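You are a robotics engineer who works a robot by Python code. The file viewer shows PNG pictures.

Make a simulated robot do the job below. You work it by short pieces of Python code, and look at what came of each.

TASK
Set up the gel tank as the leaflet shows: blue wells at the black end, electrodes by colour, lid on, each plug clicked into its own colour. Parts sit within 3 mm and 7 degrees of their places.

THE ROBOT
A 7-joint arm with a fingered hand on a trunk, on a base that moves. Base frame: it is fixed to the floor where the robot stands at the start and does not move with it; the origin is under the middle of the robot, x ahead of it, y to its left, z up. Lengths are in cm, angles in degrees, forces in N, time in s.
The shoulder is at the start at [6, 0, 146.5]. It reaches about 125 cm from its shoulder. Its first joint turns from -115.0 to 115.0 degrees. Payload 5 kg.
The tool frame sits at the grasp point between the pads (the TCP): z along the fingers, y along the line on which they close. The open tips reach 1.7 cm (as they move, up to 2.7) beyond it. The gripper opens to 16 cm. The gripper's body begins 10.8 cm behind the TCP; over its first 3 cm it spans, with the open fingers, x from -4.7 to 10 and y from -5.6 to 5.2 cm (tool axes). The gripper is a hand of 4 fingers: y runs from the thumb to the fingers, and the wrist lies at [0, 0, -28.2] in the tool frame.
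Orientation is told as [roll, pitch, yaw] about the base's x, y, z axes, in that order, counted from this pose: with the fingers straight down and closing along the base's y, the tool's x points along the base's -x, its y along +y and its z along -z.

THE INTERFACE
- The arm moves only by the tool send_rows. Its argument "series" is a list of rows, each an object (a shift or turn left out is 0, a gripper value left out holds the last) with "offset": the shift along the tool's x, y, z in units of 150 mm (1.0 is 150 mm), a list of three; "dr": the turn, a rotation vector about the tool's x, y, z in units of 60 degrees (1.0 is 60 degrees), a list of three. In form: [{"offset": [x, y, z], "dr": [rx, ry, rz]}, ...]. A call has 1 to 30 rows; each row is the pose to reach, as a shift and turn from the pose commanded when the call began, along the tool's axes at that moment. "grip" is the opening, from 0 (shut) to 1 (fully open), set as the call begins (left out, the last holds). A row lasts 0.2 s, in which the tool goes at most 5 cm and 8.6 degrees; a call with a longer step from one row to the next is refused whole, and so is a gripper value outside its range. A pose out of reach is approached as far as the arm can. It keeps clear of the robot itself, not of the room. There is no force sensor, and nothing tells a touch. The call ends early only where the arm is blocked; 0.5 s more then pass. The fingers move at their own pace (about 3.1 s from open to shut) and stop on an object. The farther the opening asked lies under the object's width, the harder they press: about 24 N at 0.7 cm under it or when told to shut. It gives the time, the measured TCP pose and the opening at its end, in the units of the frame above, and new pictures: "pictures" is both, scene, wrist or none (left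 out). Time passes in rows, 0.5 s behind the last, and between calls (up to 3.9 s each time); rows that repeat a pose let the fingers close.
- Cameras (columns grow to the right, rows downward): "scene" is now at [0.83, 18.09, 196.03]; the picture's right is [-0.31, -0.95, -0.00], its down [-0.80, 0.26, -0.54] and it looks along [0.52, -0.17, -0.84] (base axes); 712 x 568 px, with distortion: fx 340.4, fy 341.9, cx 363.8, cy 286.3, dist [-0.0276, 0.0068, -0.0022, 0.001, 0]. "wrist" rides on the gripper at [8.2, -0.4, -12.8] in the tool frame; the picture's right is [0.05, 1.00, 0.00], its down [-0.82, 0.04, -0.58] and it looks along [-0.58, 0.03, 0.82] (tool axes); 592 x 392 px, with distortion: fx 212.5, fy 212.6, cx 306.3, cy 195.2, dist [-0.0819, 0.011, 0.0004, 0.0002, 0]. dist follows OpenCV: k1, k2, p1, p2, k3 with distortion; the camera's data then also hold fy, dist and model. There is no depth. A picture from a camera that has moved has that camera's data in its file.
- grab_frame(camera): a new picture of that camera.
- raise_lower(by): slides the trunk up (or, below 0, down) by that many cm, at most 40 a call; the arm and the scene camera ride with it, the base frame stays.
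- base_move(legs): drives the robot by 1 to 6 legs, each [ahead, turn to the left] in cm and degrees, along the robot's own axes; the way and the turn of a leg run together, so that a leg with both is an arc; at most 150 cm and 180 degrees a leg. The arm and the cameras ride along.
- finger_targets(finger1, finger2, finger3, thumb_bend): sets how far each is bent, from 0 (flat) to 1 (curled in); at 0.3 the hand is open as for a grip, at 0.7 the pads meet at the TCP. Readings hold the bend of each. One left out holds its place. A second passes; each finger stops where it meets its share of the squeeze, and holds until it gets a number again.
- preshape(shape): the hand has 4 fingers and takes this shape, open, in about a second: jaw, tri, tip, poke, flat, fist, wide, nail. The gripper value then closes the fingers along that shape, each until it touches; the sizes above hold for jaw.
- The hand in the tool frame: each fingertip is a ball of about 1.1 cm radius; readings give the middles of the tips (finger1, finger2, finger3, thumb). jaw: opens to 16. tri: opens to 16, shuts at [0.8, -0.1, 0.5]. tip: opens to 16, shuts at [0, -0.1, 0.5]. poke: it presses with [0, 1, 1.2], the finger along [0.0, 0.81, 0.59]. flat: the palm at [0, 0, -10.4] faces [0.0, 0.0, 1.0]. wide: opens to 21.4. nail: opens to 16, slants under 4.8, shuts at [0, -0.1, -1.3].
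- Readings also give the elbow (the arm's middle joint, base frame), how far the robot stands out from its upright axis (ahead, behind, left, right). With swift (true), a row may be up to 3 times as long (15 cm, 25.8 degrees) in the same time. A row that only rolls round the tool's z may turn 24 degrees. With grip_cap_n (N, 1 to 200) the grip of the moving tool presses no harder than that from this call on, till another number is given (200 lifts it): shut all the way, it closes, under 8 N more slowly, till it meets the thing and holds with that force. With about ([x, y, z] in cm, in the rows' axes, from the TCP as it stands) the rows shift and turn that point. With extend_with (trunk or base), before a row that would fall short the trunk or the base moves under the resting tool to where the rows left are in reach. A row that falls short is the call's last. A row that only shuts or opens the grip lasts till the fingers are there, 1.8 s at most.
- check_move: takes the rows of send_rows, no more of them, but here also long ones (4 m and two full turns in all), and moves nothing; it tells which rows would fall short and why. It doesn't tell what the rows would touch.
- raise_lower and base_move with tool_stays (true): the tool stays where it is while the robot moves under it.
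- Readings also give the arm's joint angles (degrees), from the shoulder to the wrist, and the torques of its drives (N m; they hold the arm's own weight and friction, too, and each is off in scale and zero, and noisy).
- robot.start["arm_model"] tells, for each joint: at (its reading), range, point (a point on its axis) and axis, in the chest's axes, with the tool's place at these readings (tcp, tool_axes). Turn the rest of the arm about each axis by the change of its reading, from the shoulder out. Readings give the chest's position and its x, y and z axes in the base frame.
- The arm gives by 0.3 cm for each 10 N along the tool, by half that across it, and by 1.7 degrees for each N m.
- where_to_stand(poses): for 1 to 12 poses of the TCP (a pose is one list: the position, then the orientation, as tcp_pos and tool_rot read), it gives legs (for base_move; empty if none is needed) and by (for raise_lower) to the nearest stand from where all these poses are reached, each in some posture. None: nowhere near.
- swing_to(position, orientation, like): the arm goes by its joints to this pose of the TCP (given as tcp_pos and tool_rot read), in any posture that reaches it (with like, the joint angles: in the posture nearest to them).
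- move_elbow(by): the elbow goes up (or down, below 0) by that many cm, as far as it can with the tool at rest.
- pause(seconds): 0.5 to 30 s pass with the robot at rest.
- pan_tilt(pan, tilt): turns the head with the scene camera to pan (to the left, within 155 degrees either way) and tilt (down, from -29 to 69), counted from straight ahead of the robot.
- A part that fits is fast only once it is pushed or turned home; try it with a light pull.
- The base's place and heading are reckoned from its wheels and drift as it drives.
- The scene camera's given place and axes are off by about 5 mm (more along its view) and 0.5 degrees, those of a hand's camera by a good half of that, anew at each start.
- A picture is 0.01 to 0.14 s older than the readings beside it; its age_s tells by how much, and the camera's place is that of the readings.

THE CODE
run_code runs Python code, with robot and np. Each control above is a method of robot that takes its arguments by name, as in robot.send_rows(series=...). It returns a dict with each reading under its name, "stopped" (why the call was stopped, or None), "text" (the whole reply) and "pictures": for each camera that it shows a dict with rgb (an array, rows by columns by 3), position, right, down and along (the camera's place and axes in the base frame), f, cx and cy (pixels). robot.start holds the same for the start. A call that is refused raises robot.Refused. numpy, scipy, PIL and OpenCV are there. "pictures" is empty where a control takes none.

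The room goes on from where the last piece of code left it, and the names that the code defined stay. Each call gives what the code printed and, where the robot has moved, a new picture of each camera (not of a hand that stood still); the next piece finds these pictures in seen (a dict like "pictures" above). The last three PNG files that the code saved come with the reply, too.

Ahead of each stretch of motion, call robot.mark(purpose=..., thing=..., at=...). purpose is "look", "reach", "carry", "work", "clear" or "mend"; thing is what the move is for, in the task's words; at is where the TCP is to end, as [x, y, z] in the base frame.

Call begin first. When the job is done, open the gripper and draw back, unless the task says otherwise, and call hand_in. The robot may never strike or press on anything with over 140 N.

Request:
begin()

```text
The code runs in /workdir/runs/start0.
time: 0.0
tcp_pos: [41.9, -42.06, 106.27]
tool_rot: [0.0, 0.0, 0.0]
gripper_width: 15.99
shape: jaw
bend: [0.3, 0.3, 0.3, 0.3]
fingertips: [[2.96, 8.97, 0.76], [0.02, 9.02, 0.63], [-3.02, 9.03, 0.68], [-0.04, -9.18, 0.43]]
joint angles: [57.2, 46.9, 9.1, 118.5, -24.3, 16.3, -117.5]
joint torques: [-0.08, -50.46, 0.7, -6.66, -0.15, 0.56, -0.41]
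elbow: [28.05, -32.64, 177.47]
trunk travel left (down, up): [-82.0, 17.0]
robot x, y, heading: [0.25, -0.12, 0.0]
stands out: [48.4, 31.0, 35.0, 52.9]
chest position: [0.0, 0.13, 146.5]
chest axes: [[1.0, 0.0, -0.0001], [0.0, 1.0, 0.0001], [0.0001, -0.0001, 1.0]]
head pan, tilt: [-17.9, 57.2]
at 0 s; pictures: scene, wrist
```

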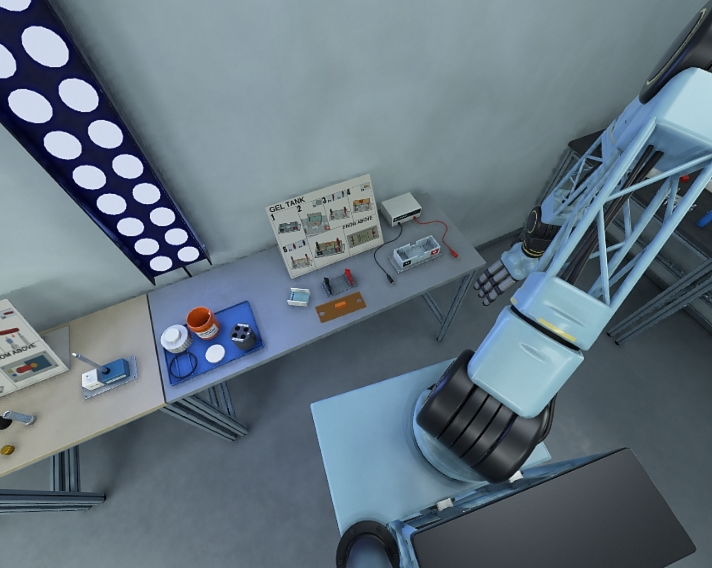

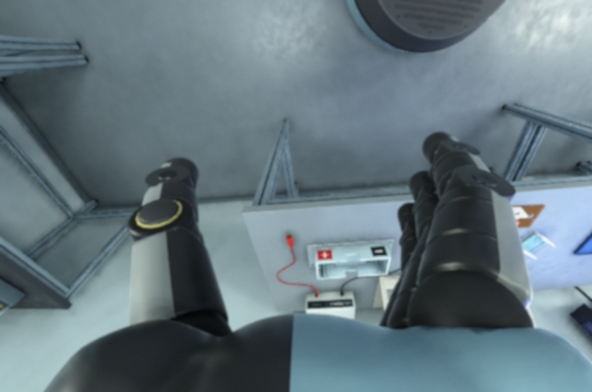

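```python
import cv2, json
from PIL import Image
s=robot.start
print({k:v for k,v in s.items() if k not in('pictures','text')})
for c,p in s['pictures'].items():
    print(c,{k:v for k,v in p.items() if k!='rgb'})
def crop(p,x0,y0,x1,y1,k,name):
    im=p['rgb'] if isinstance(p,dict) else p
    c=cv2.resize(im[y0:y1,x0:x1],None,fx=k,fy=k,interpolation=cv2.INTER_CUBIC)
    Image.fromarray(c).save(name)
crop(s['pictures']['scene'],255,165,475,335,5,'a.png')
crop(s['pictures']['wrist'],230,180,592,340,3,'b.png')
```

```text
{'stopped': None, 'time': 0.0, 'tcp_pos': [41.9, -42.06, 106.27], 'tool_rot': [0.0, 0.0, 0.0], 'gripper_width': 15.99, 'shape': 'jaw', 'bend': [0.3, 0.3, 0.3, 0.3], 'fingertips': [[2.96, 8.97, 0.76], [0.02, 9.02, 0.63], [-3.02, 9.03, 0.68], [-0.04, -9.18, 0.43]], 'joint angles': [57.2, 46.9, 9.1, 118.5, -24.3, 16.3, -117.5], 'joint torques': [-0.08, -50.46, 0.7, -6.66, -0.15, 0.56, -0.41], 'elbow': [28.05, -32.64, 177.47], 'trunk travel left (down, up)': [-82.0, 17.0], 'robot x, y, heading': [0.25, -0.12, 0.0], 'stands out': [48.4, 31.0, 35.0, 52.9], 'chest position': [0.0, 0.13, 146.5], 'chest axes': [[1.0, 0.0, -0.0001], [0.0, 1.0, 0.0001], [0.0001, -0.0001, 1.0]], 'head pan, tilt': [-17.9, 57.2], 'arm_model': {'at': [57.23, 46.94, 9.09, 118.54, -24.35, 16.27, -117.52], 'range': [[-112.0, 112.0], [-18.0, 155.0], [-147.0, 147.0], [2.0, 147.0], [-164.0, 164.0], [-115.0, 115.0], [-172.0, 172.0]], 'point': [[5.99, 0.02, -9.99], [5.99, 0.02, 0.01], [11.91, -9.18, 10.23], [27.88, -32.72, 30.98], [34.07, -37.96, 17.93], [41.86, -42.02, -12.15], [41.86, -42.02, -19.15]], 'axis': [[0.0001, -0.0001, -1.0], [0.8409, 0.5412, 0.0], [0.3954, -0.6143, 0.6829], [0.7719, 0.6252, 0.1154], [0.2485, -0.1296, -0.9599], [0.462, 0.8869, -0.0001], [0.0, -0.0001, -1.0]], 'slides':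 [False, False, False, False, False, False, False], 'tcp': [41.86, -42.02, -40.32], 'tool_axes': [[-1.0, 0.0, 0.0], [0.0, 1.0, -0.0001], [0.0, -0.0001, -1.0]]}}
scene {'position': array([  0.83,  18.09, 196.03]), 'right': array([-3.066e-01, -9.518e-01, -1.000e-04]), 'down': array([-0.8   ,  0.2578, -0.5418]), 'along': array([ 0.5157, -0.166 , -0.8405]), 'f': 340.4, 'cx': 363.8, 'cy': 286.3, 'fy': 341.9, 'dist': array([-0.0276,  0.0068, -0.0022,  0.001 ,  0.    ]), 'model': 'radial', 'age_s': 0.094}
wrist {'position': array([ 33.59, -42.48, 119.04]), 'right': array([-0.0514,  0.9987,  0.0015]), 'down': array([0.8135, 0.041 , 0.58  ]), 'along': array([ 0.5792,  0.0311, -0.8146]), 'f': 212.5, 'cx': 306.3, 'cy': 195.2, 'fy': 212.6, 'dist': array([-0.0819,  0.011 ,  0.0004,  0.0002,  0.    ]), 'model': 'radial', 'age_s': 0.094}
at 0 s; pictures: a.png, b.png
```

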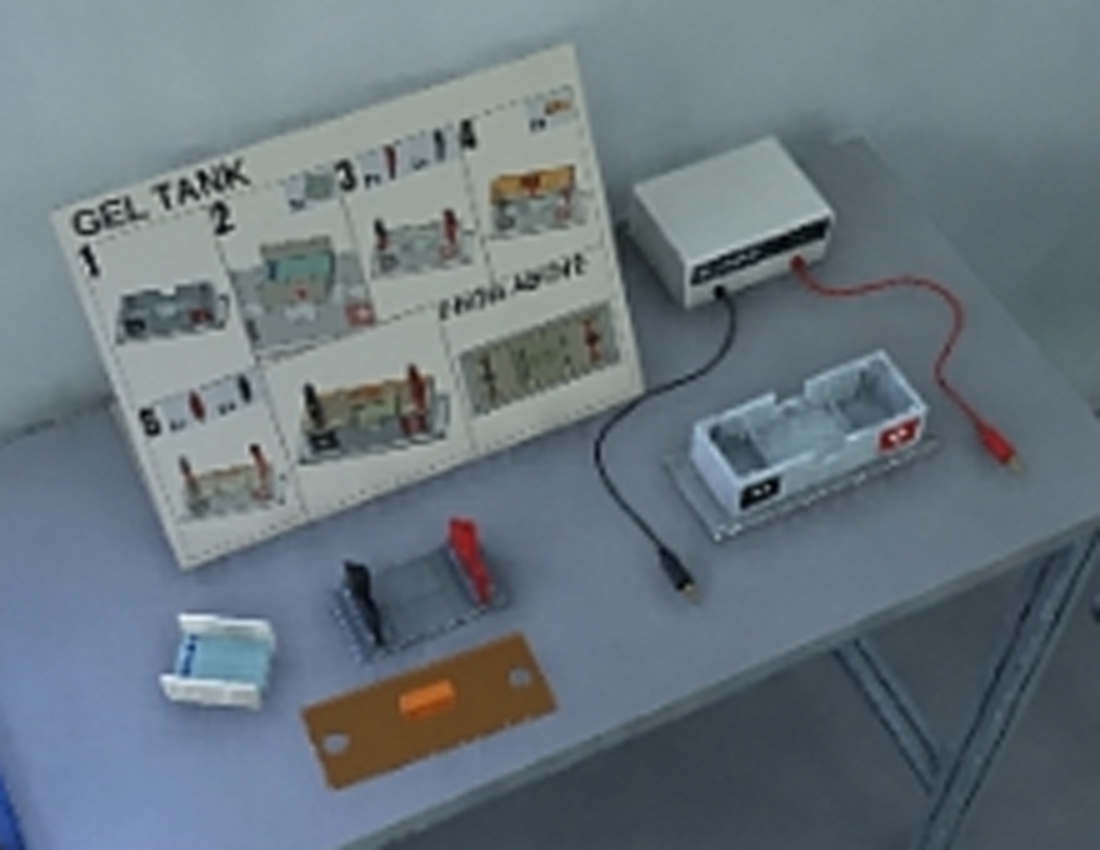

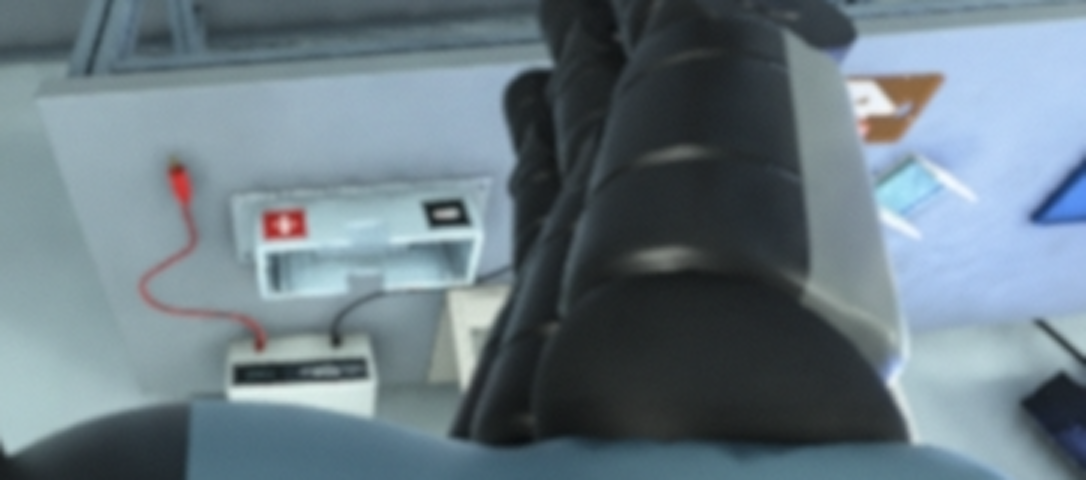

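```python
from scipy.spatial.transform import Rotation as Rot
from scipy.optimize import least_squares
np.set_printoptions(precision=2,suppress=True,linewidth=150)
def K(p): return np.array([[p['f'],0,p['cx']],[0,p.get('fy',p['f']),p['cy']],[0,0,1.]])
def CR(p):
    M=np.array([p['right'],p['down'],p['along']],float); u,_,vt=np.linalg.svd(M); return u@vt
def ray(p,uv):
    n=cv2.undistortPointsIter(np.array([[uv]],float),K(p),np.array(p['dist'],float),None,None,(3,100,1e-9))[0,0]
    d=CR(p).T@np.array([n[0],n[1],1]); return d/np.linalg.norm(d)
def proj(p,X):
    X=np.atleast_2d(np.array(X,float)); Xc=(X-p['position'])@CR(p).T
    return cv2.projectPoints(Xc,np.zeros(3),np.zeros(3),K(p),np.array(p['dist'],float))[0][:,0]
def onz(p,uv,z):
    d=ray(p,uv); return p['position']+d*(z-p['position'][2])/d[2]
def tri(obs):
    A=np.zeros((3,3));b=np.zeros(3)
    for p,uv in obs:
        d=ray(p,uv);M=np.eye(3)-np.outer(d,d);A+=M;b+=M@p['position']
    X=np.linalg.solve(A,b)
    return X,[np.round(proj(p,X)[0]-uv,1) for p,uv in obs]
def uncrop(x0,y0,k): return lambda u,v:(x0+(u+.5)/k-.5,y0+(v+.5)/k-.5)
S0=s['pictures']['scene'];W0=s['pictures']['wrist']
a=uncrop(255,165,5);b=uncrop(230,180,3)
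for n,u,v in [('redplug tip',(1015,466),(176,160)),('red label',(899,436),(284,224)),('black label',(760,492),(446,213)),('psu red',(797,263),(261,345)),('psu blk',(720,292),(336,341)),('lid corner',(332,789),(944,73)),('tank rim FR',(925,405),(256,246)),('tank rim FL',(733,482),(483,228)),('tank rim BR',(881,352),(264,298))]:
    print(n,tri([(S0,a(*u)),(W0,b(*v))]))
print(tri([(S0,(486.5,263.5)),(W0,b(40,100))]))
```

```text
redplug tip (array([ 70.66, -45.08,  83.54]), [array([-0.4,  1.3]), array([-1.2,  2.1])])
red label (array([ 75.03, -36.14,  85.88]), [array([-0.3,  1.1]), array([-0.9,  1.7])])
black label (array([ 73.16, -23.18,  85.94]), [array([-0.2,  1.1]), array([-0.7,  1.7])])
psu red (array([ 97.01, -36.25,  84.15]), [array([-0.6,  1.2]), array([-1.1,  1.5])])
psu blk (array([ 95.84, -28.47,  84.18]), [array([-0.5,  1.1]), array([-0.9,  1.4])])
lid corner (array([59.25, 15.77, 83.32]), [array([0.2, 1.3]), array([-0.5,  2. ])])
tank rim FR (array([ 76.04, -38.5 ,  87.54]), [array([-0.6,  1.5]), array([-1.4,  2.3])])
tank rim FL (array([ 73.29, -20.7 ,  87.63]), [array([-0.3,  1.9]), array([-1.2,  2.9])])
tank rim BR (array([ 82.23, -37.28,  88.02]), [array([-0.5,  1. ]), array([-1. ,  1.5])])
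(array([ 64.2 , -54.84,  84.16]), [array([-0.4,  0.9]), array([-1. ,  1.4])])
at 0 s; pictures: none, as the robot has not moved
```

```python
for z in (20,30,40,50,60): print(z,onz(S0,(311,404),z),onz(S0,(440,362),z),onz(S0,(548,457),z))
for n,uv in dict(tray=(218,662),lidh=(428,700),eb=(365,610),er=(472,565),bplug=(677,573),rplug=(997,444),lf1=(185,568),lf2=(647,393),lid1=(303,710),lid2=(522,633),lid3=(556,711),lid4=(332,789)).items(): print(n,onz(S0,a(*uv),84))
print('edge',onz(S0,(165,403),83),onz(S0,(486.5,263.5),83))
print('legs',onz(S0,(440,340),0),onz(S0,(245,435),0))
crop(S0,280,260,380,330,10,'a.png')
crop(S0,260,170,390,285,9,'b.png')
crop(S0,370,215,470,295,10,'c.png')
```

```text
20 [49.85 30.4  20.  ] [ 50.11 -40.96  20.  ] [ -8.43 -69.82  20.  ]
30 [47.07 29.7  30.  ] [ 47.31 -37.6   30.  ] [ -7.91 -64.82  30.  ]
40 [44.28 29.01 40.  ] [ 44.51 -34.25  40.  ] [ -7.38 -59.83  40.  ]
50 [41.5  28.31 50.  ] [ 41.71 -30.9   50.  ] [ -6.86 -54.84  50.  ]
60 [38.71 27.61 60.  ] [ 38.91 -27.54  60.  ] [ -6.33 -49.84  60.  ]
tray [72.65 21.47 84.  ]
lidh [64.49  6.99 84.  ]
eb [73.78  9.5  84.  ]
er [75.28  0.31 84.  ]
bplug [ 69.56 -14.96  84.  ]
rplug [ 73.49 -44.89  84.  ]
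lf1 [82.01 22.17 84.  ]
lf2 [ 87.63 -18.9   84.  ]
lid1 [66.55 16.22 84.  ]
lid2 [68.   -1.58 84.  ]
lid3 [60.62 -1.95 84.  ]
lid4 [59.44 15.74 84.  ]
edge [46.95 71.7  83.  ] [ 65.21 -55.96  83.  ]
legs [ 68.76 -53.66   0.  ] [50.19 69.61  0.  ]
at 0 s; pictures: a.png, b.png, c.png
```

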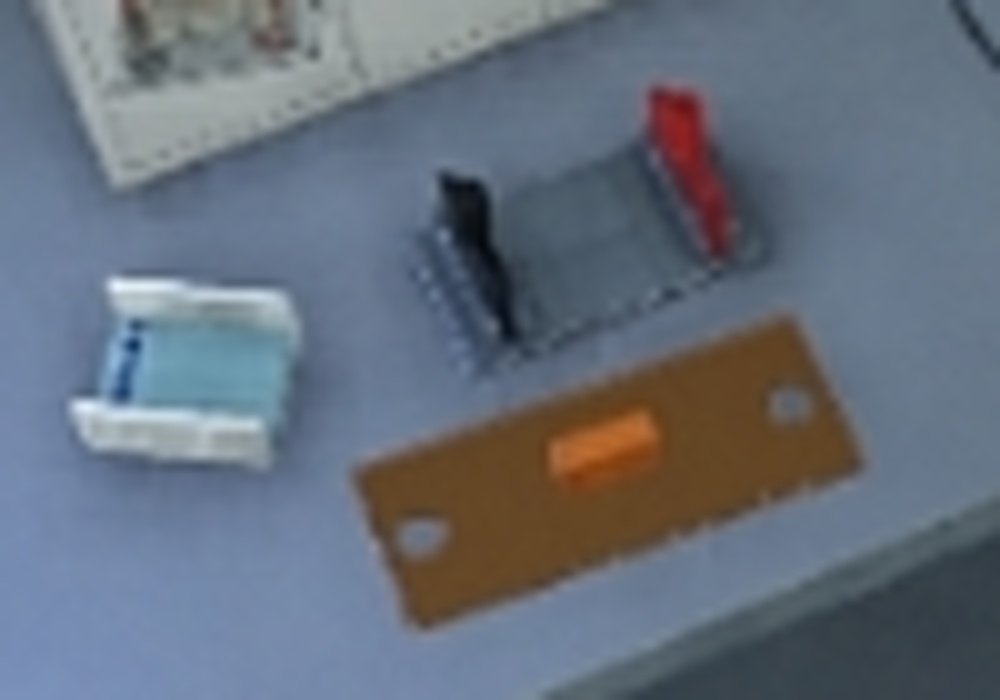

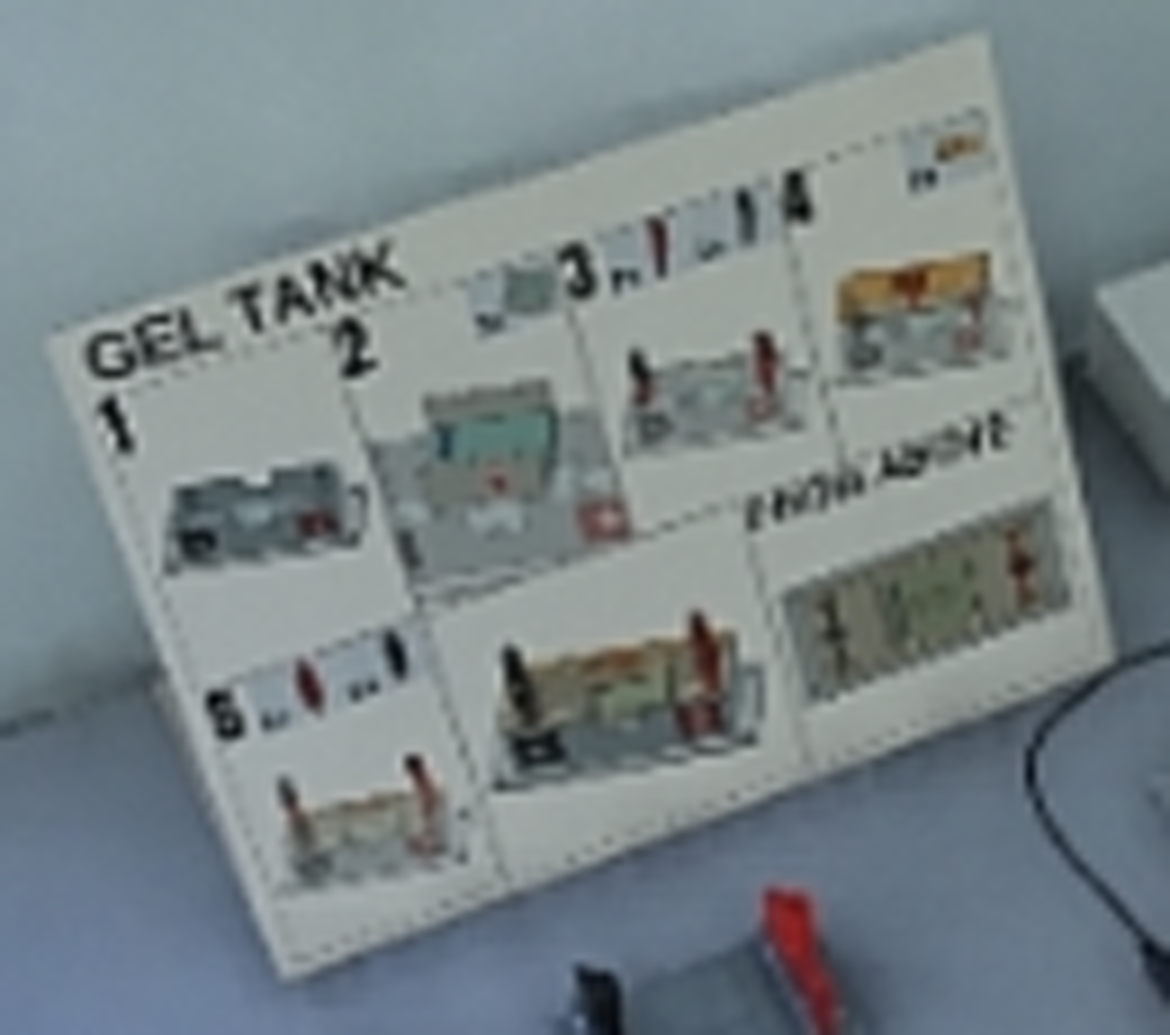

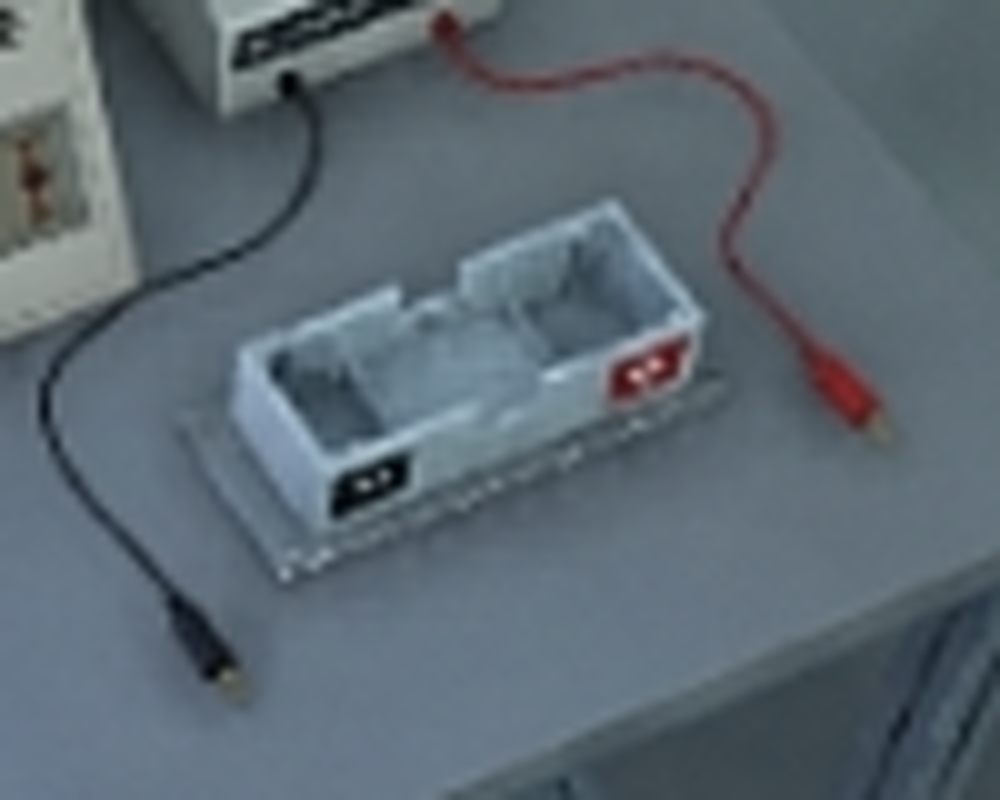

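```python
from scipy.spatial.transform import Slerp, RotationSpline
from scipy.interpolate import CubicSpline, PchipInterpolator
R0=np.diag([-1.,1,-1])
def E2R(e): return Rot.from_euler('xyz',e,degrees=True).as_matrix()@R0
def R2E(R): return Rot.from_matrix(R@R0.T).as_euler('xyz',degrees=True)
def Rz(a): return Rot.from_euler('z',a,degrees=True).as_matrix()
def Ry(a): return Rot.from_euler('y',a,degrees=True).as_matrix()
def Rx(a): return Rot.from_euler('x',a,degrees=True).as_matrix()
def TR(yaw,tilt=0): return Rz(yaw)@R0@Ry(tilt)   # tilt>0: fingers lean toward tool +x (camera side)
def P6(p,R): return [float(v) for v in list(p)+list(R2E(R))]
poses=[P6([72,21,85],TR(70)),P6([78,-29,87],TR(98)),P6([73,-45,84],TR(190,-30)),P6([70,-15,84],TR(190,-30)),P6([79,-37,92],TR(190,-120)),P6([77,-22,92],TR(190,-120))]
for p in poses: print(np.round(p,0), E2R(p[3:])[:,2], robot.where_to_stand(poses=[p])['text'][:300])
print(robot.where_to_stand(poses=poses)['text'])
```

```text
[72. 21. 85.  0.  0. 70.] [ 0.  0. -1.] legs: []
by: 0.0
[ 78. -29.  87.   0.   0.  98.] [ 0.  0. -1.] legs: [[7.5, 0.0]]
by: 0.0
[  73.  -45.   84.    0.  -30. -170.] [-0.49 -0.09 -0.87] legs: [[0.0, -45.0], [21.21, 0.0], [0.0, 45.0]]
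by: -10.0
[  70.  -15.   84.    0.  -30. -170.] [-0.49 -0.09 -0.87] legs: [[7.5, 0.0]]
by: -10.0
[ 79. -37.  92. 180. -60.  10.] [-0.85 -0.15  0.5 ] legs: [[0.0, -14.0], [30.92, 0.0], [0.0, 14.0]]
by: -40.0
[ 77. -22.  92. 180. -60.  10.] [-0.85 -0.15  0.5 ] legs: [[22.5, 0.0]]
by: -50.0
legs: [[0.0, -11.3], [38.24, 0.0], [0.0, 11.3]]
by: -30.0
at 0 s; pictures: scene, wrist
```

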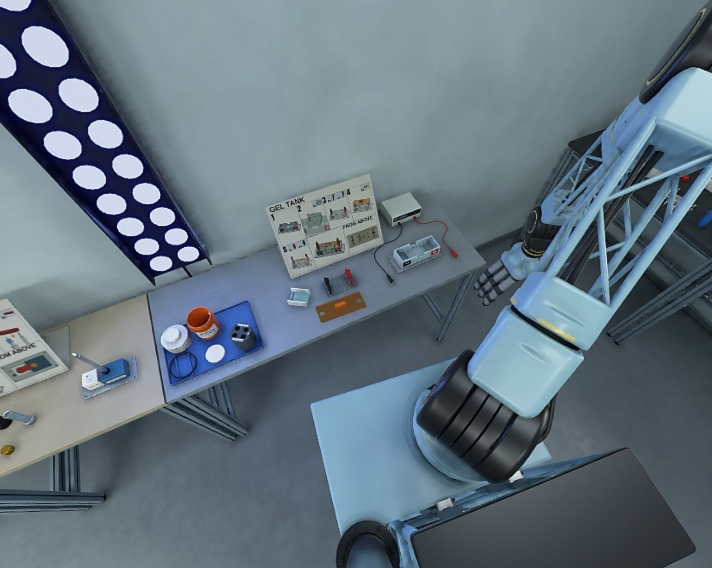

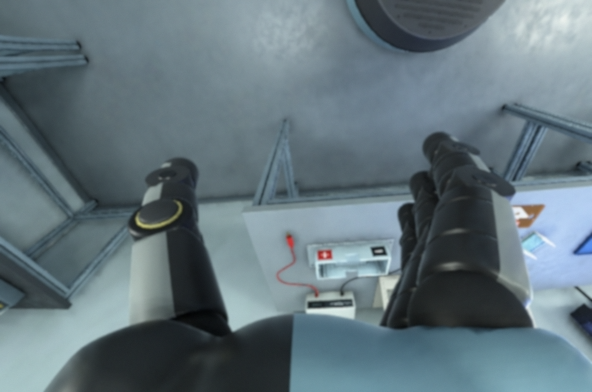

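```python
AM=s['arm_model']
def fk(q,chest):
    T=np.eye(4);pts=[]
    for i in range(7):
        ax=np.array(AM['axis'][i]);pt=np.array(AM['point'][i])
        pts.append((T@np.r_[pt,1])[:3]+chest)
        Rr=Rot.from_rotvec(ax/np.linalg.norm(ax)*np.radians(q[i]-AM['at'][i])).as_matrix()
        Ti=np.eye(4);Ti[:3,:3]=Rr;Ti[:3,3]=pt-Rr@pt;T=T@Ti
    return (T@np.r_[AM['tcp'],1])[:3]+chest,T[:3,:3]@np.array(AM['tool_axes']).T,np.array(pts)
lo,hi=np.array(AM['range']).T
def ik(p,R,chest,q0):
    def f(q):
        pp,RR,_=fk(q,chest)
        return np.r_[pp-p,30*Rot.from_matrix(RR@R.T).as_rotvec(),0.003*(q-q0),0.003*q[2]]
    r=least_squares(f,np.clip(q0,lo+1,hi-1),bounds=(lo,hi));return r.x,np.linalg.norm(r.fun[:6])
T=[([72,21,85],TR(-110)),([78,-29,87],TR(-82)),([73,-45,84],TR(-170,-30)),([70,-15,84],TR(-170,-30)),([73,-45,84],TR(-170,0)),([79,-37,92],TR(-170,60)),([77,-22,92],TR(-170,60)),([77,-22,92],TR(-170,90))]
for ch in ([0,0,126.5],[15,0,126.5],[20,0,121.5],[20,0,111.5]):
    print(ch)
    for p,R in T:
        q,e=ik(np.array(p,float),R,np.array(ch,float),np.array([20,50,0,90,0,30,0.]))
        print(p,np.round(q),round(e,2),np.round(fk(q,np.array(ch,float))[2][3]))
print(robot.where_to_stand(poses=[P6(*t) for t in T[:7]])['text'])
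```

```text
[0, 0, 126.5]
[72, 21, 85] [-20.  55.  -3.  96.   5.  29.  33.] 0.0 [ 47.  15. 152.]
[78, -29, 87] [ 25.  60.   5.  81.  -7.  39. -25.] 0.0 [ 47. -19. 148.]
[73, -45, 84] [ 24.  82. -13.  40.  -5.  82.  54.] 0.01 [ 51. -21. 129.]
[70, -15, 84] [  1.  67. -14.  76.   3.  66.  68.] 0.0 [ 54.  -2. 142.]
[73, -45, 84] [29. 65. -9. 74. 12. 42. 38.] 0.0 [ 47. -23. 144.]
[79, -37, 92] [ 83.  84.  60. 102.  -7.  -7.  11.] 0.0 [ 16. -49. 130.]
[77, -22, 92] [ 69.  72.  47. 117. -23. -29.  42.] 0.0 [ 26. -44. 139.]
[77, -22, 92] [ 61.  79.  30. 111. -58. -68.  68.] 0.0 [ 32. -42. 132.]
[15, 0, 126.5]
[72, 21, 85] [-26.  48.  -4. 118.  13.  14.  31.] 0.0 [ 57.  17. 157.]
[78, -29, 87] [ 32.  50.   6. 106. -11.  25. -26.] 0.0 [ 56. -21. 155.]
[73, -45, 84] [ 21.  68. -19.  77.  -3.  59.  50.] 0.0 [ 65. -19. 141.]
[70, -15, 84] [ -2.  59. -17. 103.   6.  48.  64.] 0.0 [ 66.   1. 149.]
[73, -45, 84] [34. 56. -9. 97. 16. 28. 27.] 0.0 [ 57. -25. 151.]
[79, -37, 92] [100.  83.  59. 118. -12.  -7.   7.] 0.0 [ 16. -50. 130.]
[77, -22, 92] [ 82.  70.  43. 133. -33. -36.  41.] 0.0 [ 31. -47. 141.]
[77, -22, 92] [ 74.  80.  26. 125. -69. -72.  60.] 0.0 [ 37. -47. 132.]
[20, 0, 121.5]
[72, 21, 85] [-28.  40.  -5. 126.  12.  14.  33.] 0.0 [ 57.  17. 157.]
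[78, -29, 87] [ 34.  43.   6. 114. -10.  24. -28.] 0.0 [ 57. -20. 155.]
[73, -45, 84] [ 21.  60. -20.  87.  -4.  56.  47.] 0.0 [ 68. -18. 143.]
[70, -15, 84] [ -3.  51. -19. 112.   5.  46.  63.] 0.0 [ 67.   1. 150.]
[73, -45, 84] [ 36.  49.  -9. 104.  15.  28.  24.] 0.0 [ 58. -25. 151.]
[79, -37, 92] [ 50.  49.  -6. 124. 112.  61. -80.] 0.01 [ 52. -31. 151.]
[77, -22, 92] [ 90.  64.  47. 141. -33. -34.  40.] 0.0 [ 29. -46. 140.]
[77, -22, 92] [ 79.  74.  26. 133. -71. -72.  59.] 0.0 [ 37. -48. 131.]
[20, 0, 111.5]
[72, 21, 85] [-26.  28.  -2. 127.   2.  24.  43.] 0.0 [ 51.  12. 153.]
[78, -29, 87] [ 34.  33.   6. 114.  -6.  34. -32.] 0.0 [ 52. -17. 151.]
[73, -45, 84] [ 22.  52. -20.  89.  -7.  62.  47.] 0.0 [ 64. -17. 139.]
[70, -15, 84] [ -1.  40. -17. 114.  -1.  54.  67.] 0.0 [ 61.  -0. 147.]
[73, -45, 84] [ 35.  40. -11. 105.  12.  36.  26.] 0.0 [ 54. -21. 147.]
[79, -37, 92] [ 50.  37.  -5. 127. 106.  57. -71.] 0.01 [ 47. -26. 149.]
[77, -22, 92] [ 31.  33. -14. 144. 123.  64. -81.] 0.01 [ 51. -17. 151.]
[77, -22, 92] [ 79.  60.  29. 141. -66. -73.  65.] 0.0 [ 37. -44. 133.]
legs: [[0.0, -18.4], [23.72, 0.0], [0.0, 18.4]]
by: 0.0
at 0 s; pictures: scene, wrist
```

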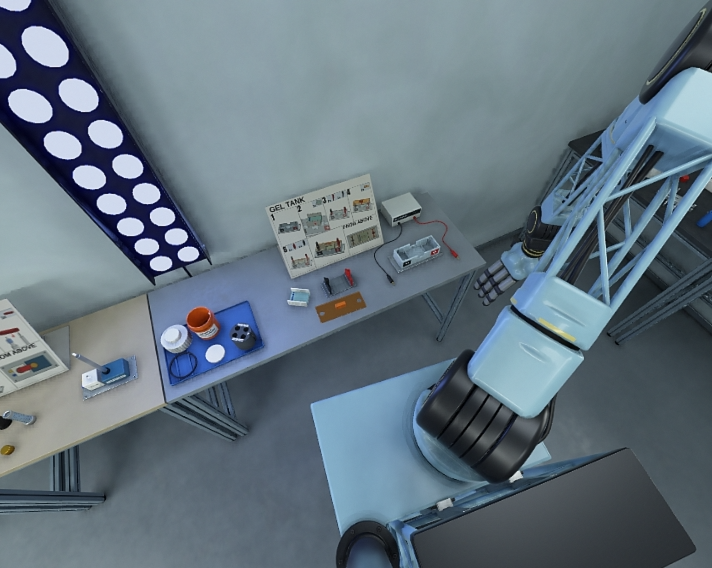

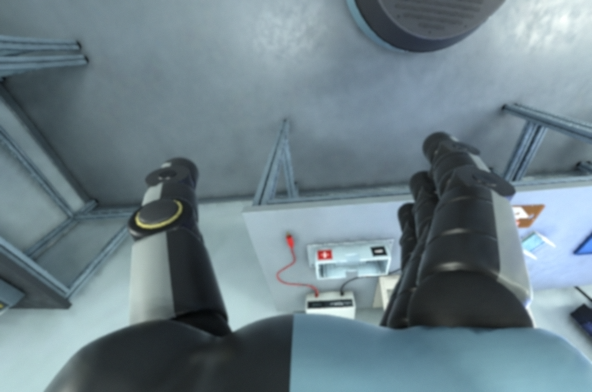

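```python
LOG=[]
def show(r,keys=('stopped','time','tcp_pos','tool_rot','gripper_width','bend','fingertips','joint angles','joint torques','chest position')):
    print({k:r.get(k) for k in keys})
robot.mark(purpose='look',thing='gel tank, parts and leaflet',at=[41.9,-42.1,106.3])
r=robot.raise_lower(by=-30,tool_stays=True);show(r)
def grab(cam,n=4):
    ps=[robot.grab_frame(camera=cam)['pictures'][cam] for _ in range(n)]
    p=dict(ps[-1]);p['rgb']=np.clip(np.mean([q['rgb'].astype(float) for q in ps],0)+.5,0,255).astype(np.uint8);return p
S1=grab('scene',3)
print({k:v for k,v in S1.items() if k!='rgb'})
print(proj(S1,[[72,21,84],[73,-45,84],[95,20,108],[60,15,84]]))
crop(S1,240,90,500,290,4.5,'a.png')
```

```text
{'stopped': None, 'time': 5.0, 'tcp_pos': [41.91, -41.94, 106.28], 'tool_rot': [0.0, 0.0, 0.0], 'gripper_width': 15.99, 'bend': [0.3, 0.3, 0.3, 0.3], 'fingertips': [[2.99, 9.03, 0.61], [-0.05, 8.98, 0.58], [-2.95, 9.06, 0.62], [-0.04, -9.18, 0.43]], 'joint angles': [70.2, 18.7, 24.3, 116.4, -10.4, 47.0, -129.9], 'joint torques': [-1.97, -36.73, 0.32, -15.96, -0.08, 0.5, -0.43], 'chest position': [0.01, -0.02, 116.84]}
{'position': array([  0.83,  18.08, 166.27]), 'right': array([-0.31, -0.95, -0.  ]), 'down': array([-0.8 ,  0.26, -0.54]), 'along': array([ 0.52, -0.17, -0.84]), 'f': 340.4, 'cx': 363.8, 'cy': 286.3, 'fy': 341.9, 'dist': array([-0.03,  0.01, -0.  ,  0.  ,  0.  ]), 'model': 'radial', 'age_s': 0.107}
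[[284.53 248.62]
 [474.06 200.27]
 [257.12 134.84]
 [312.21 274.13]]
at 5 s; pictures: scene, wrist, a.png
```

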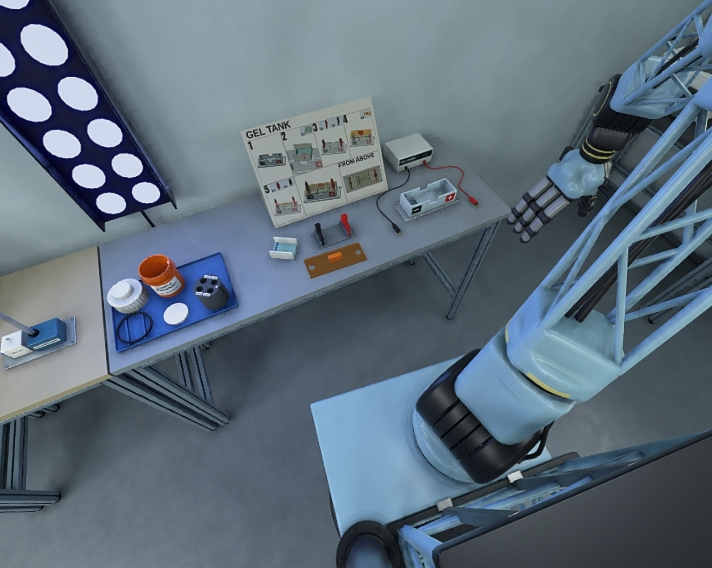

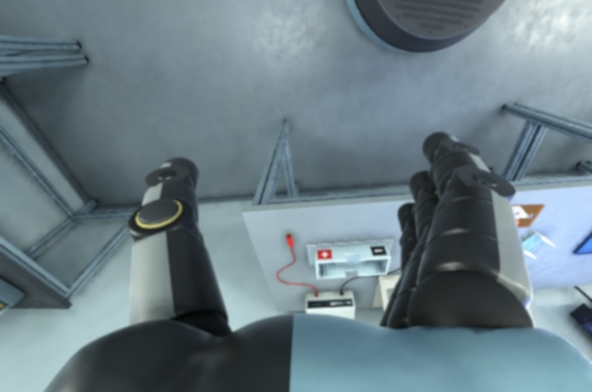

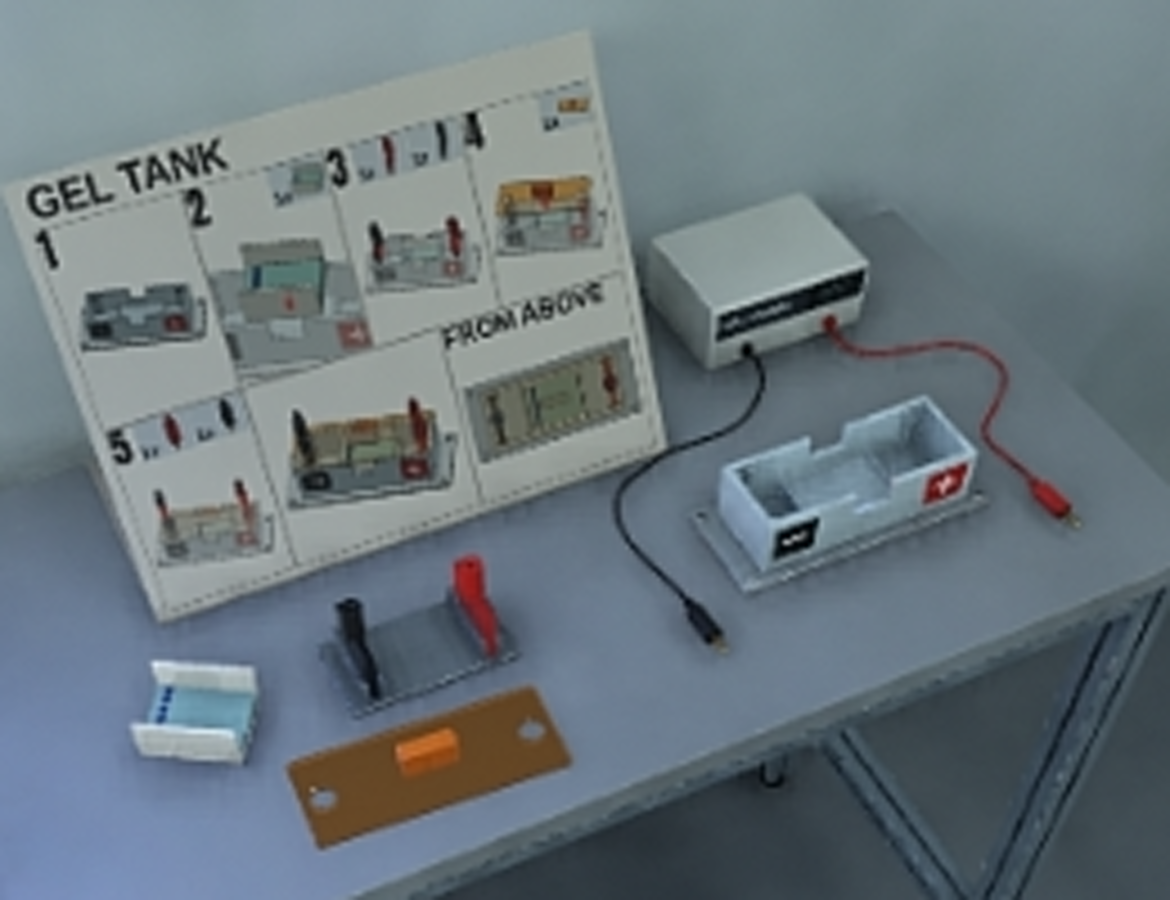

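```python
def meas(r): return np.array(r['tcp_pos'],float),E2R(r['tool_rot'])
CMD=list(meas(r)); LAST=r
def mkrows(wps,v=2.8,w=6.0,nmin=3,start=None):
    p0,Rs=start or CMD
    P=[p0]+[np.array(p,float) for p,_ in wps];Q=[Rs]+[R for _,R in wps]
    d=[max(np.linalg.norm(P[i+1]-P[i])/v,np.degrees(Rot.from_matrix(Q[i].T@Q[i+1]).magnitude())/w,1e-3) for i in range(len(P)-1)]
    t=np.r_[0,np.cumsum(d)]
    fp=PchipInterpolator(t,np.array(P)) if len(P)>2 else (lambda u:P[0]+np.outer(u/t[-1],P[1]-P[0]))
    fr=Slerp(t,Rot.from_matrix(Q))
    n=max(nmin,int(np.ceil(t[-1]*1.15))+1)
    while True:
        k=np.arange(n)+.5;sp=np.minimum(1,np.minimum(k,n-k)/2.0);u=np.cumsum(sp)/sp.sum()*t[-1];u=np.minimum(u,t[-1])
        pp=fp(u);RR=fr(u).as_matrix()
        ap=np.vstack([p0,pp]);aR=np.concatenate([[Rs],RR])
        if np.linalg.norm(np.diff(ap,axis=0),axis=1).max()<4.8 and max(np.degrees(Rot.from_matrix(aR[i].T@aR[i+1]).magnitude()) for i in range(n))<8.3: break
        n+=1
    return pp,RR
def torows(pp,RR,start=None):
    p0,Rs=start or CMD
    return [dict(offset=[float(x) for x in Rs.T@(p-p0)/15],dr=[float(x) for x in np.degrees(Rot.from_matrix(Rs.T@R).as_rotvec())/60]) for p,R in zip(pp,RR)]
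def send(pp,RR,quiet=False,**kw):
    global CMD,LAST
    for i in range(0,len(pp),30):
        r=robot.send_rows(series=torows(pp[i:i+30],RR[i:i+30]),**kw);LAST=r
        if r['stopped']:
            print('STOPPED',r['text']);CMD=list(meas(r));return r
        CMD=[np.array(pp[i:i+30][-1]),np.array(RR[i:i+30][-1])]
    p,R=meas(r)
    if not quiet:
        show(r);print('err',p-CMD[0],np.degrees(Rot.from_matrix(R@CMD[1].T).as_rotvec()),'rows',len(pp))
    return r
def go(wps,v=2.8,w=6.0,nmin=3,hold=0,**kw):
    pp,RR=mkrows(wps,v,w,nmin)
    if hold: pp=np.vstack([pp]+[pp[-1:]]*hold);RR=np.concatenate([RR]+[RR[-1:]]*hold)
    return send(pp,RR,**kw)
def chk(wps,**k):
    pp,RR=mkrows(wps,**k);st=max(1,int(np.ceil(len(pp)/30)));print(len(pp),robot.check_move(series=torows(pp[::-1][::st][::-1],RR[::-1][::st][::-1]))['text'])
V={}
def wshot(name,n=4):
    p=grab('wrist',n);p['tcp']=meas(LAST);p['tips']=LAST['fingertips'];V[name]=p;return p
def big(p,name,k=2): crop(p,0,0,p['rgb'].shape[1],p['rgb'].shape[0],k,name)
robot.mark(purpose='reach',thing='gel tray',at=[71.5,21,85])
r=robot.preshape(shape='tip');show(r)
r=go([([70,-28,99],TR(-10))])
wshot('A');big(V['A'],'a.png')
```

```text
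{'stopped': None, 'time': 5.9, 'tcp_pos': [41.91, -41.93, 106.25], 'tool_rot': [0.0, 0.0, 0.0], 'gripper_width': 15.99, 'bend': [0.03, 0.3, 0.03, 0.26], 'fingertips': [[3.0, 12.13, -1.17], [-0.05, 8.98, 0.58], [-3.09, 12.26, -1.18], [0.03, -9.25, 0.46]], 'joint angles': [70.2, 18.7, 24.3, 116.4, -10.4, 46.9, -129.9], 'joint torques': [-0.86, -36.21, -0.46, -15.17, -0.17, 0.52, -0.29], 'chest position': [0.0, -0.01, 116.84]}
{'stopped': None, 'time': 9.4, 'tcp_pos': [69.95, -28.03, 98.88], 'tool_rot': [0.1, 0.1, -9.8], 'gripper_width': 15.99, 'bend': [0.02, 0.3, 0.02, 0.3], 'fingertips': [[2.91, 12.39, -1.38], [-0.05, 8.98, 0.58], [-2.96, 12.45, -1.58], [0.03, -9.25, 0.46]], 'joint angles': [38.5, 37.6, 20.7, 96.0, -16.3, 49.6, -91.3], 'joint torques': [-0.22, -53.74, 2.02, -14.85, 0.11, 0.47, -0.29], 'chest position': [0.01, -0.01, 116.84]}
err [-0.05 -0.03 -0.12] [0.12 0.08 0.2 ] rows 15
at 9 s; pictures: scene, wrist, a.png
```

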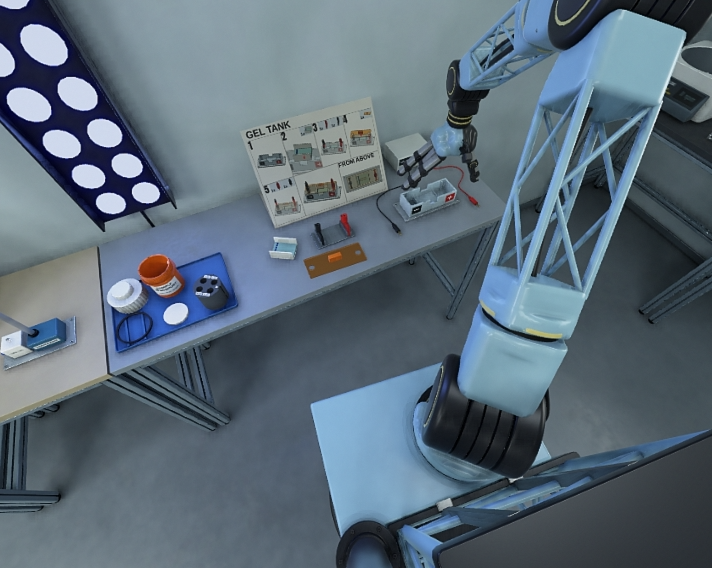

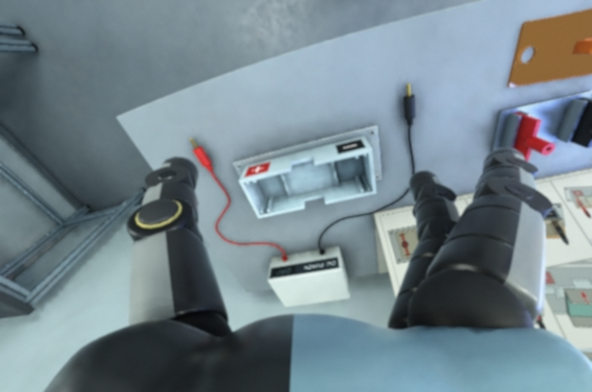

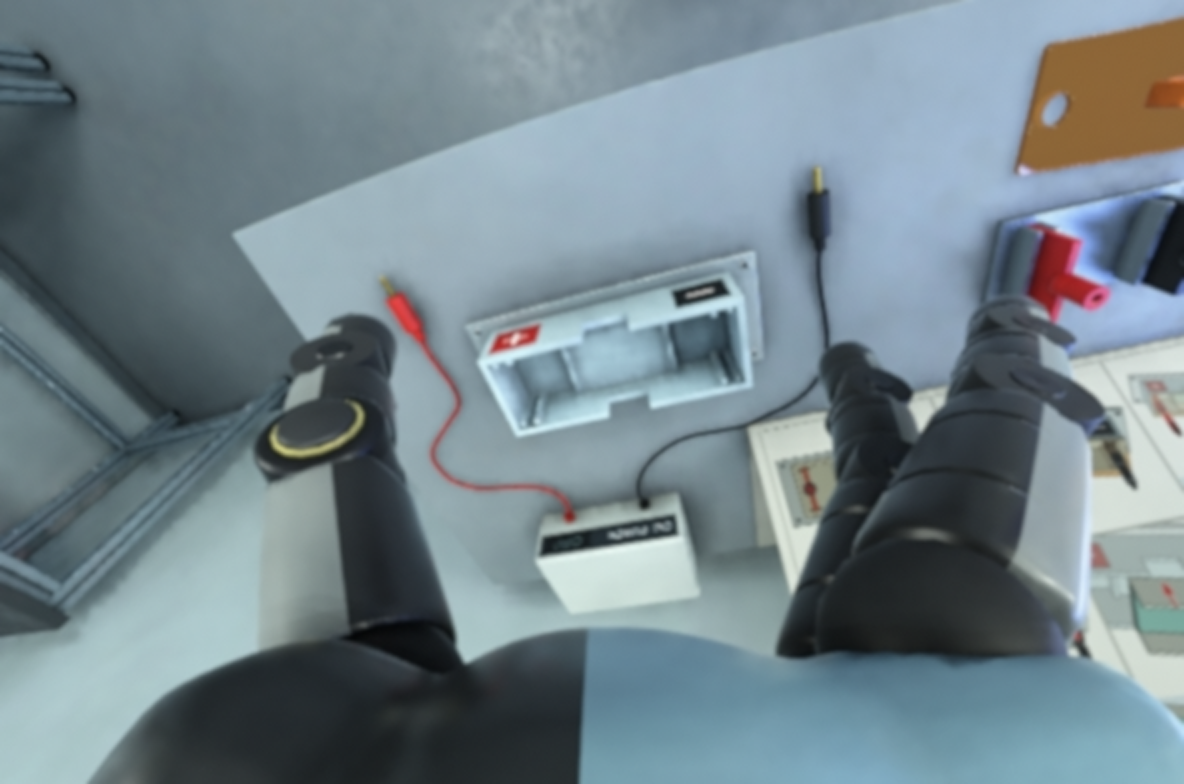

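```python
crop(V['A'],220,110,395,230,7,'b.png')
r=go([([69,3,98],TR(-40))])
wshot('B');big(V['B'],'a.png')
```

```text
{'stopped': None, 'time': 12.7, 'tcp_pos': [68.92, 2.91, 97.97], 'tool_rot': [0.2, 0.0, -40.0], 'gripper_width': 15.99, 'bend': [0.02, 0.3, 0.02, 0.3], 'fingertips': [[2.99, 12.38, -1.48], [-0.05, 8.98, 0.58], [-2.96, 12.45, -1.58], [0.03, -9.25, 0.46]], 'joint angles': [8.8, 31.2, 14.5, 107.9, -10.9, 42.1, -38.2], 'joint torques': [1.11, -48.13, 0.88, -14.79, 0.06, 0.48, -0.36], 'chest position': [0.03, 0.02, 116.84]}
err [-0.08 -0.09 -0.03] [ 0.15 -0.13  0.  ] rows 14
at 13 s; pictures: scene, wrist, b.png, a.png
```

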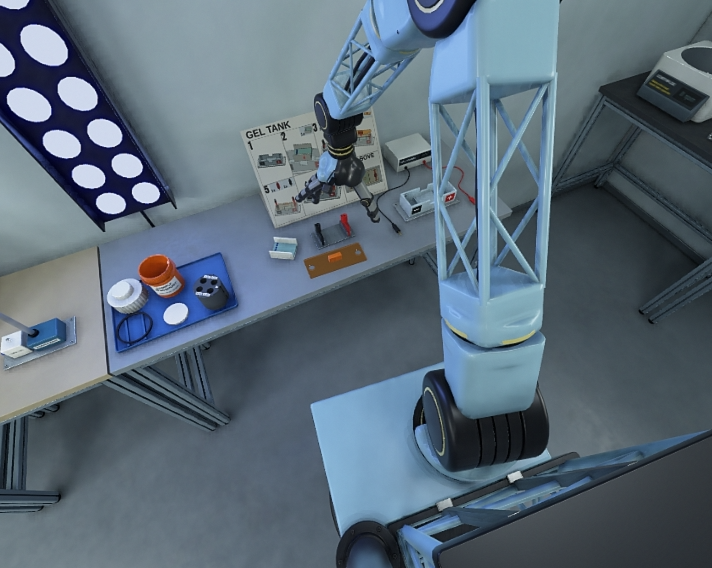

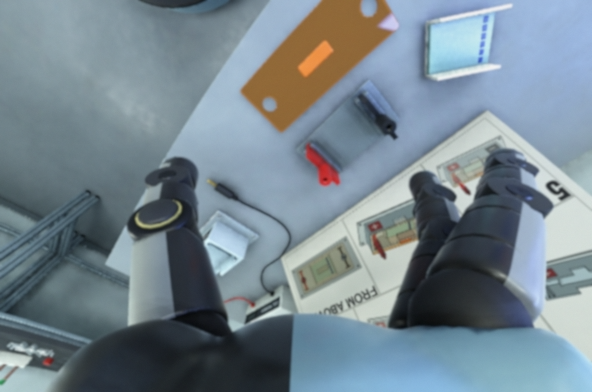

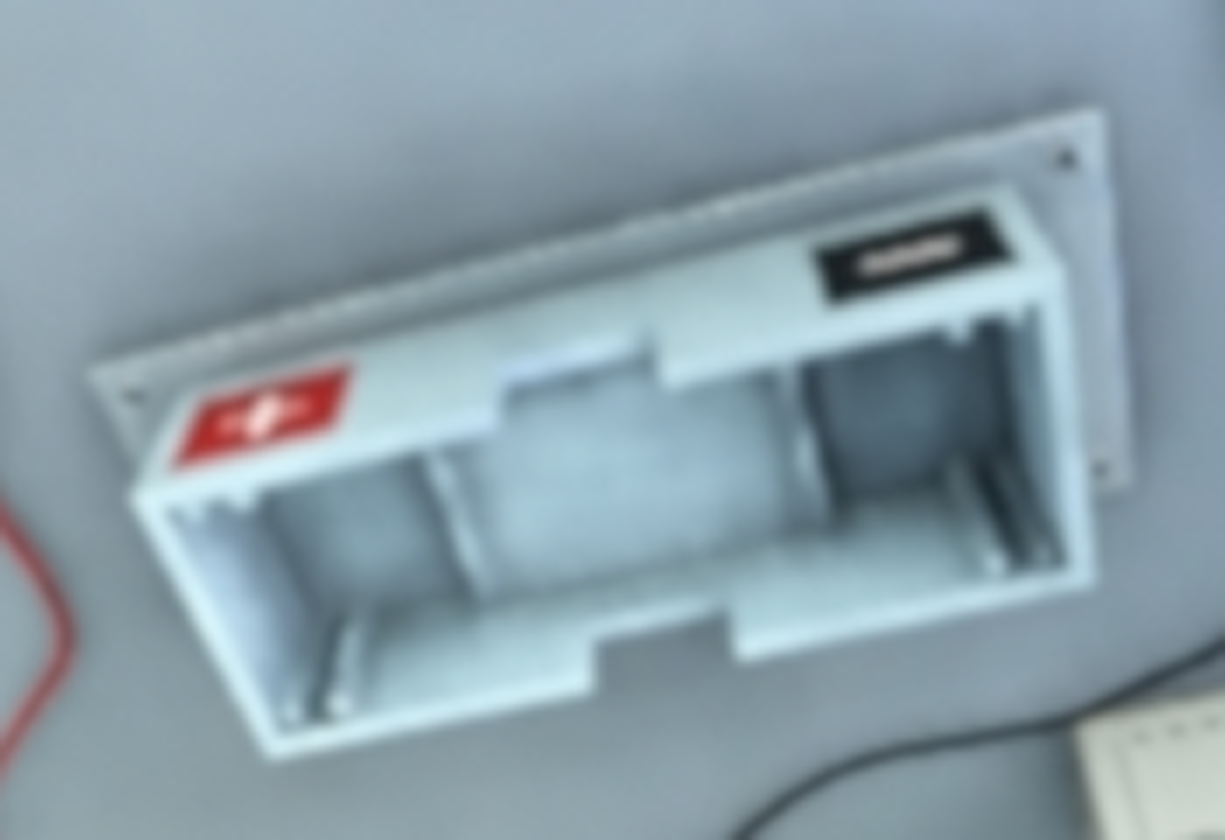

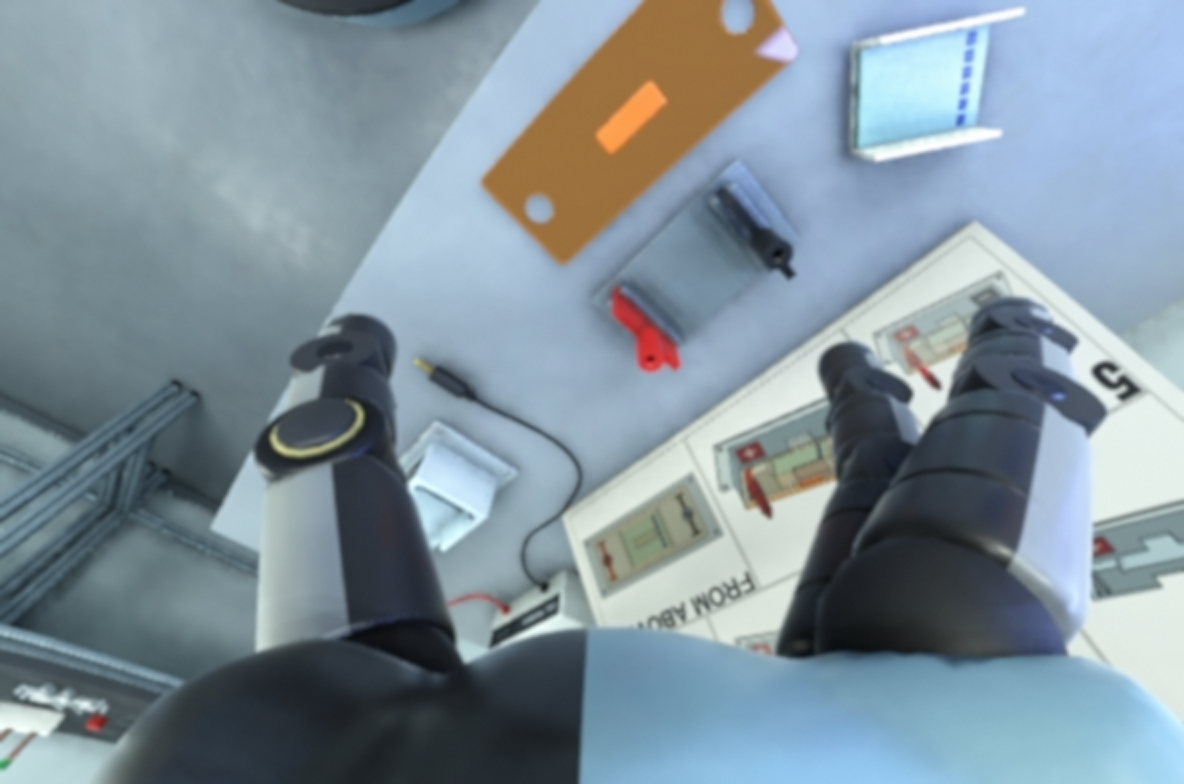

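```python
crop(V['B'],410,0,530,100,10,'a.png')
crop(V['B'],230,0,420,195,6,'b.png')
c=V['B']['rgb'][190:330,275:425][::-1,::-1]
crop(np.ascontiguousarray(c),0,0,150,140,7,'c.png')
```

```text
at 13 s; pictures: a.png, b.png, c.png
```

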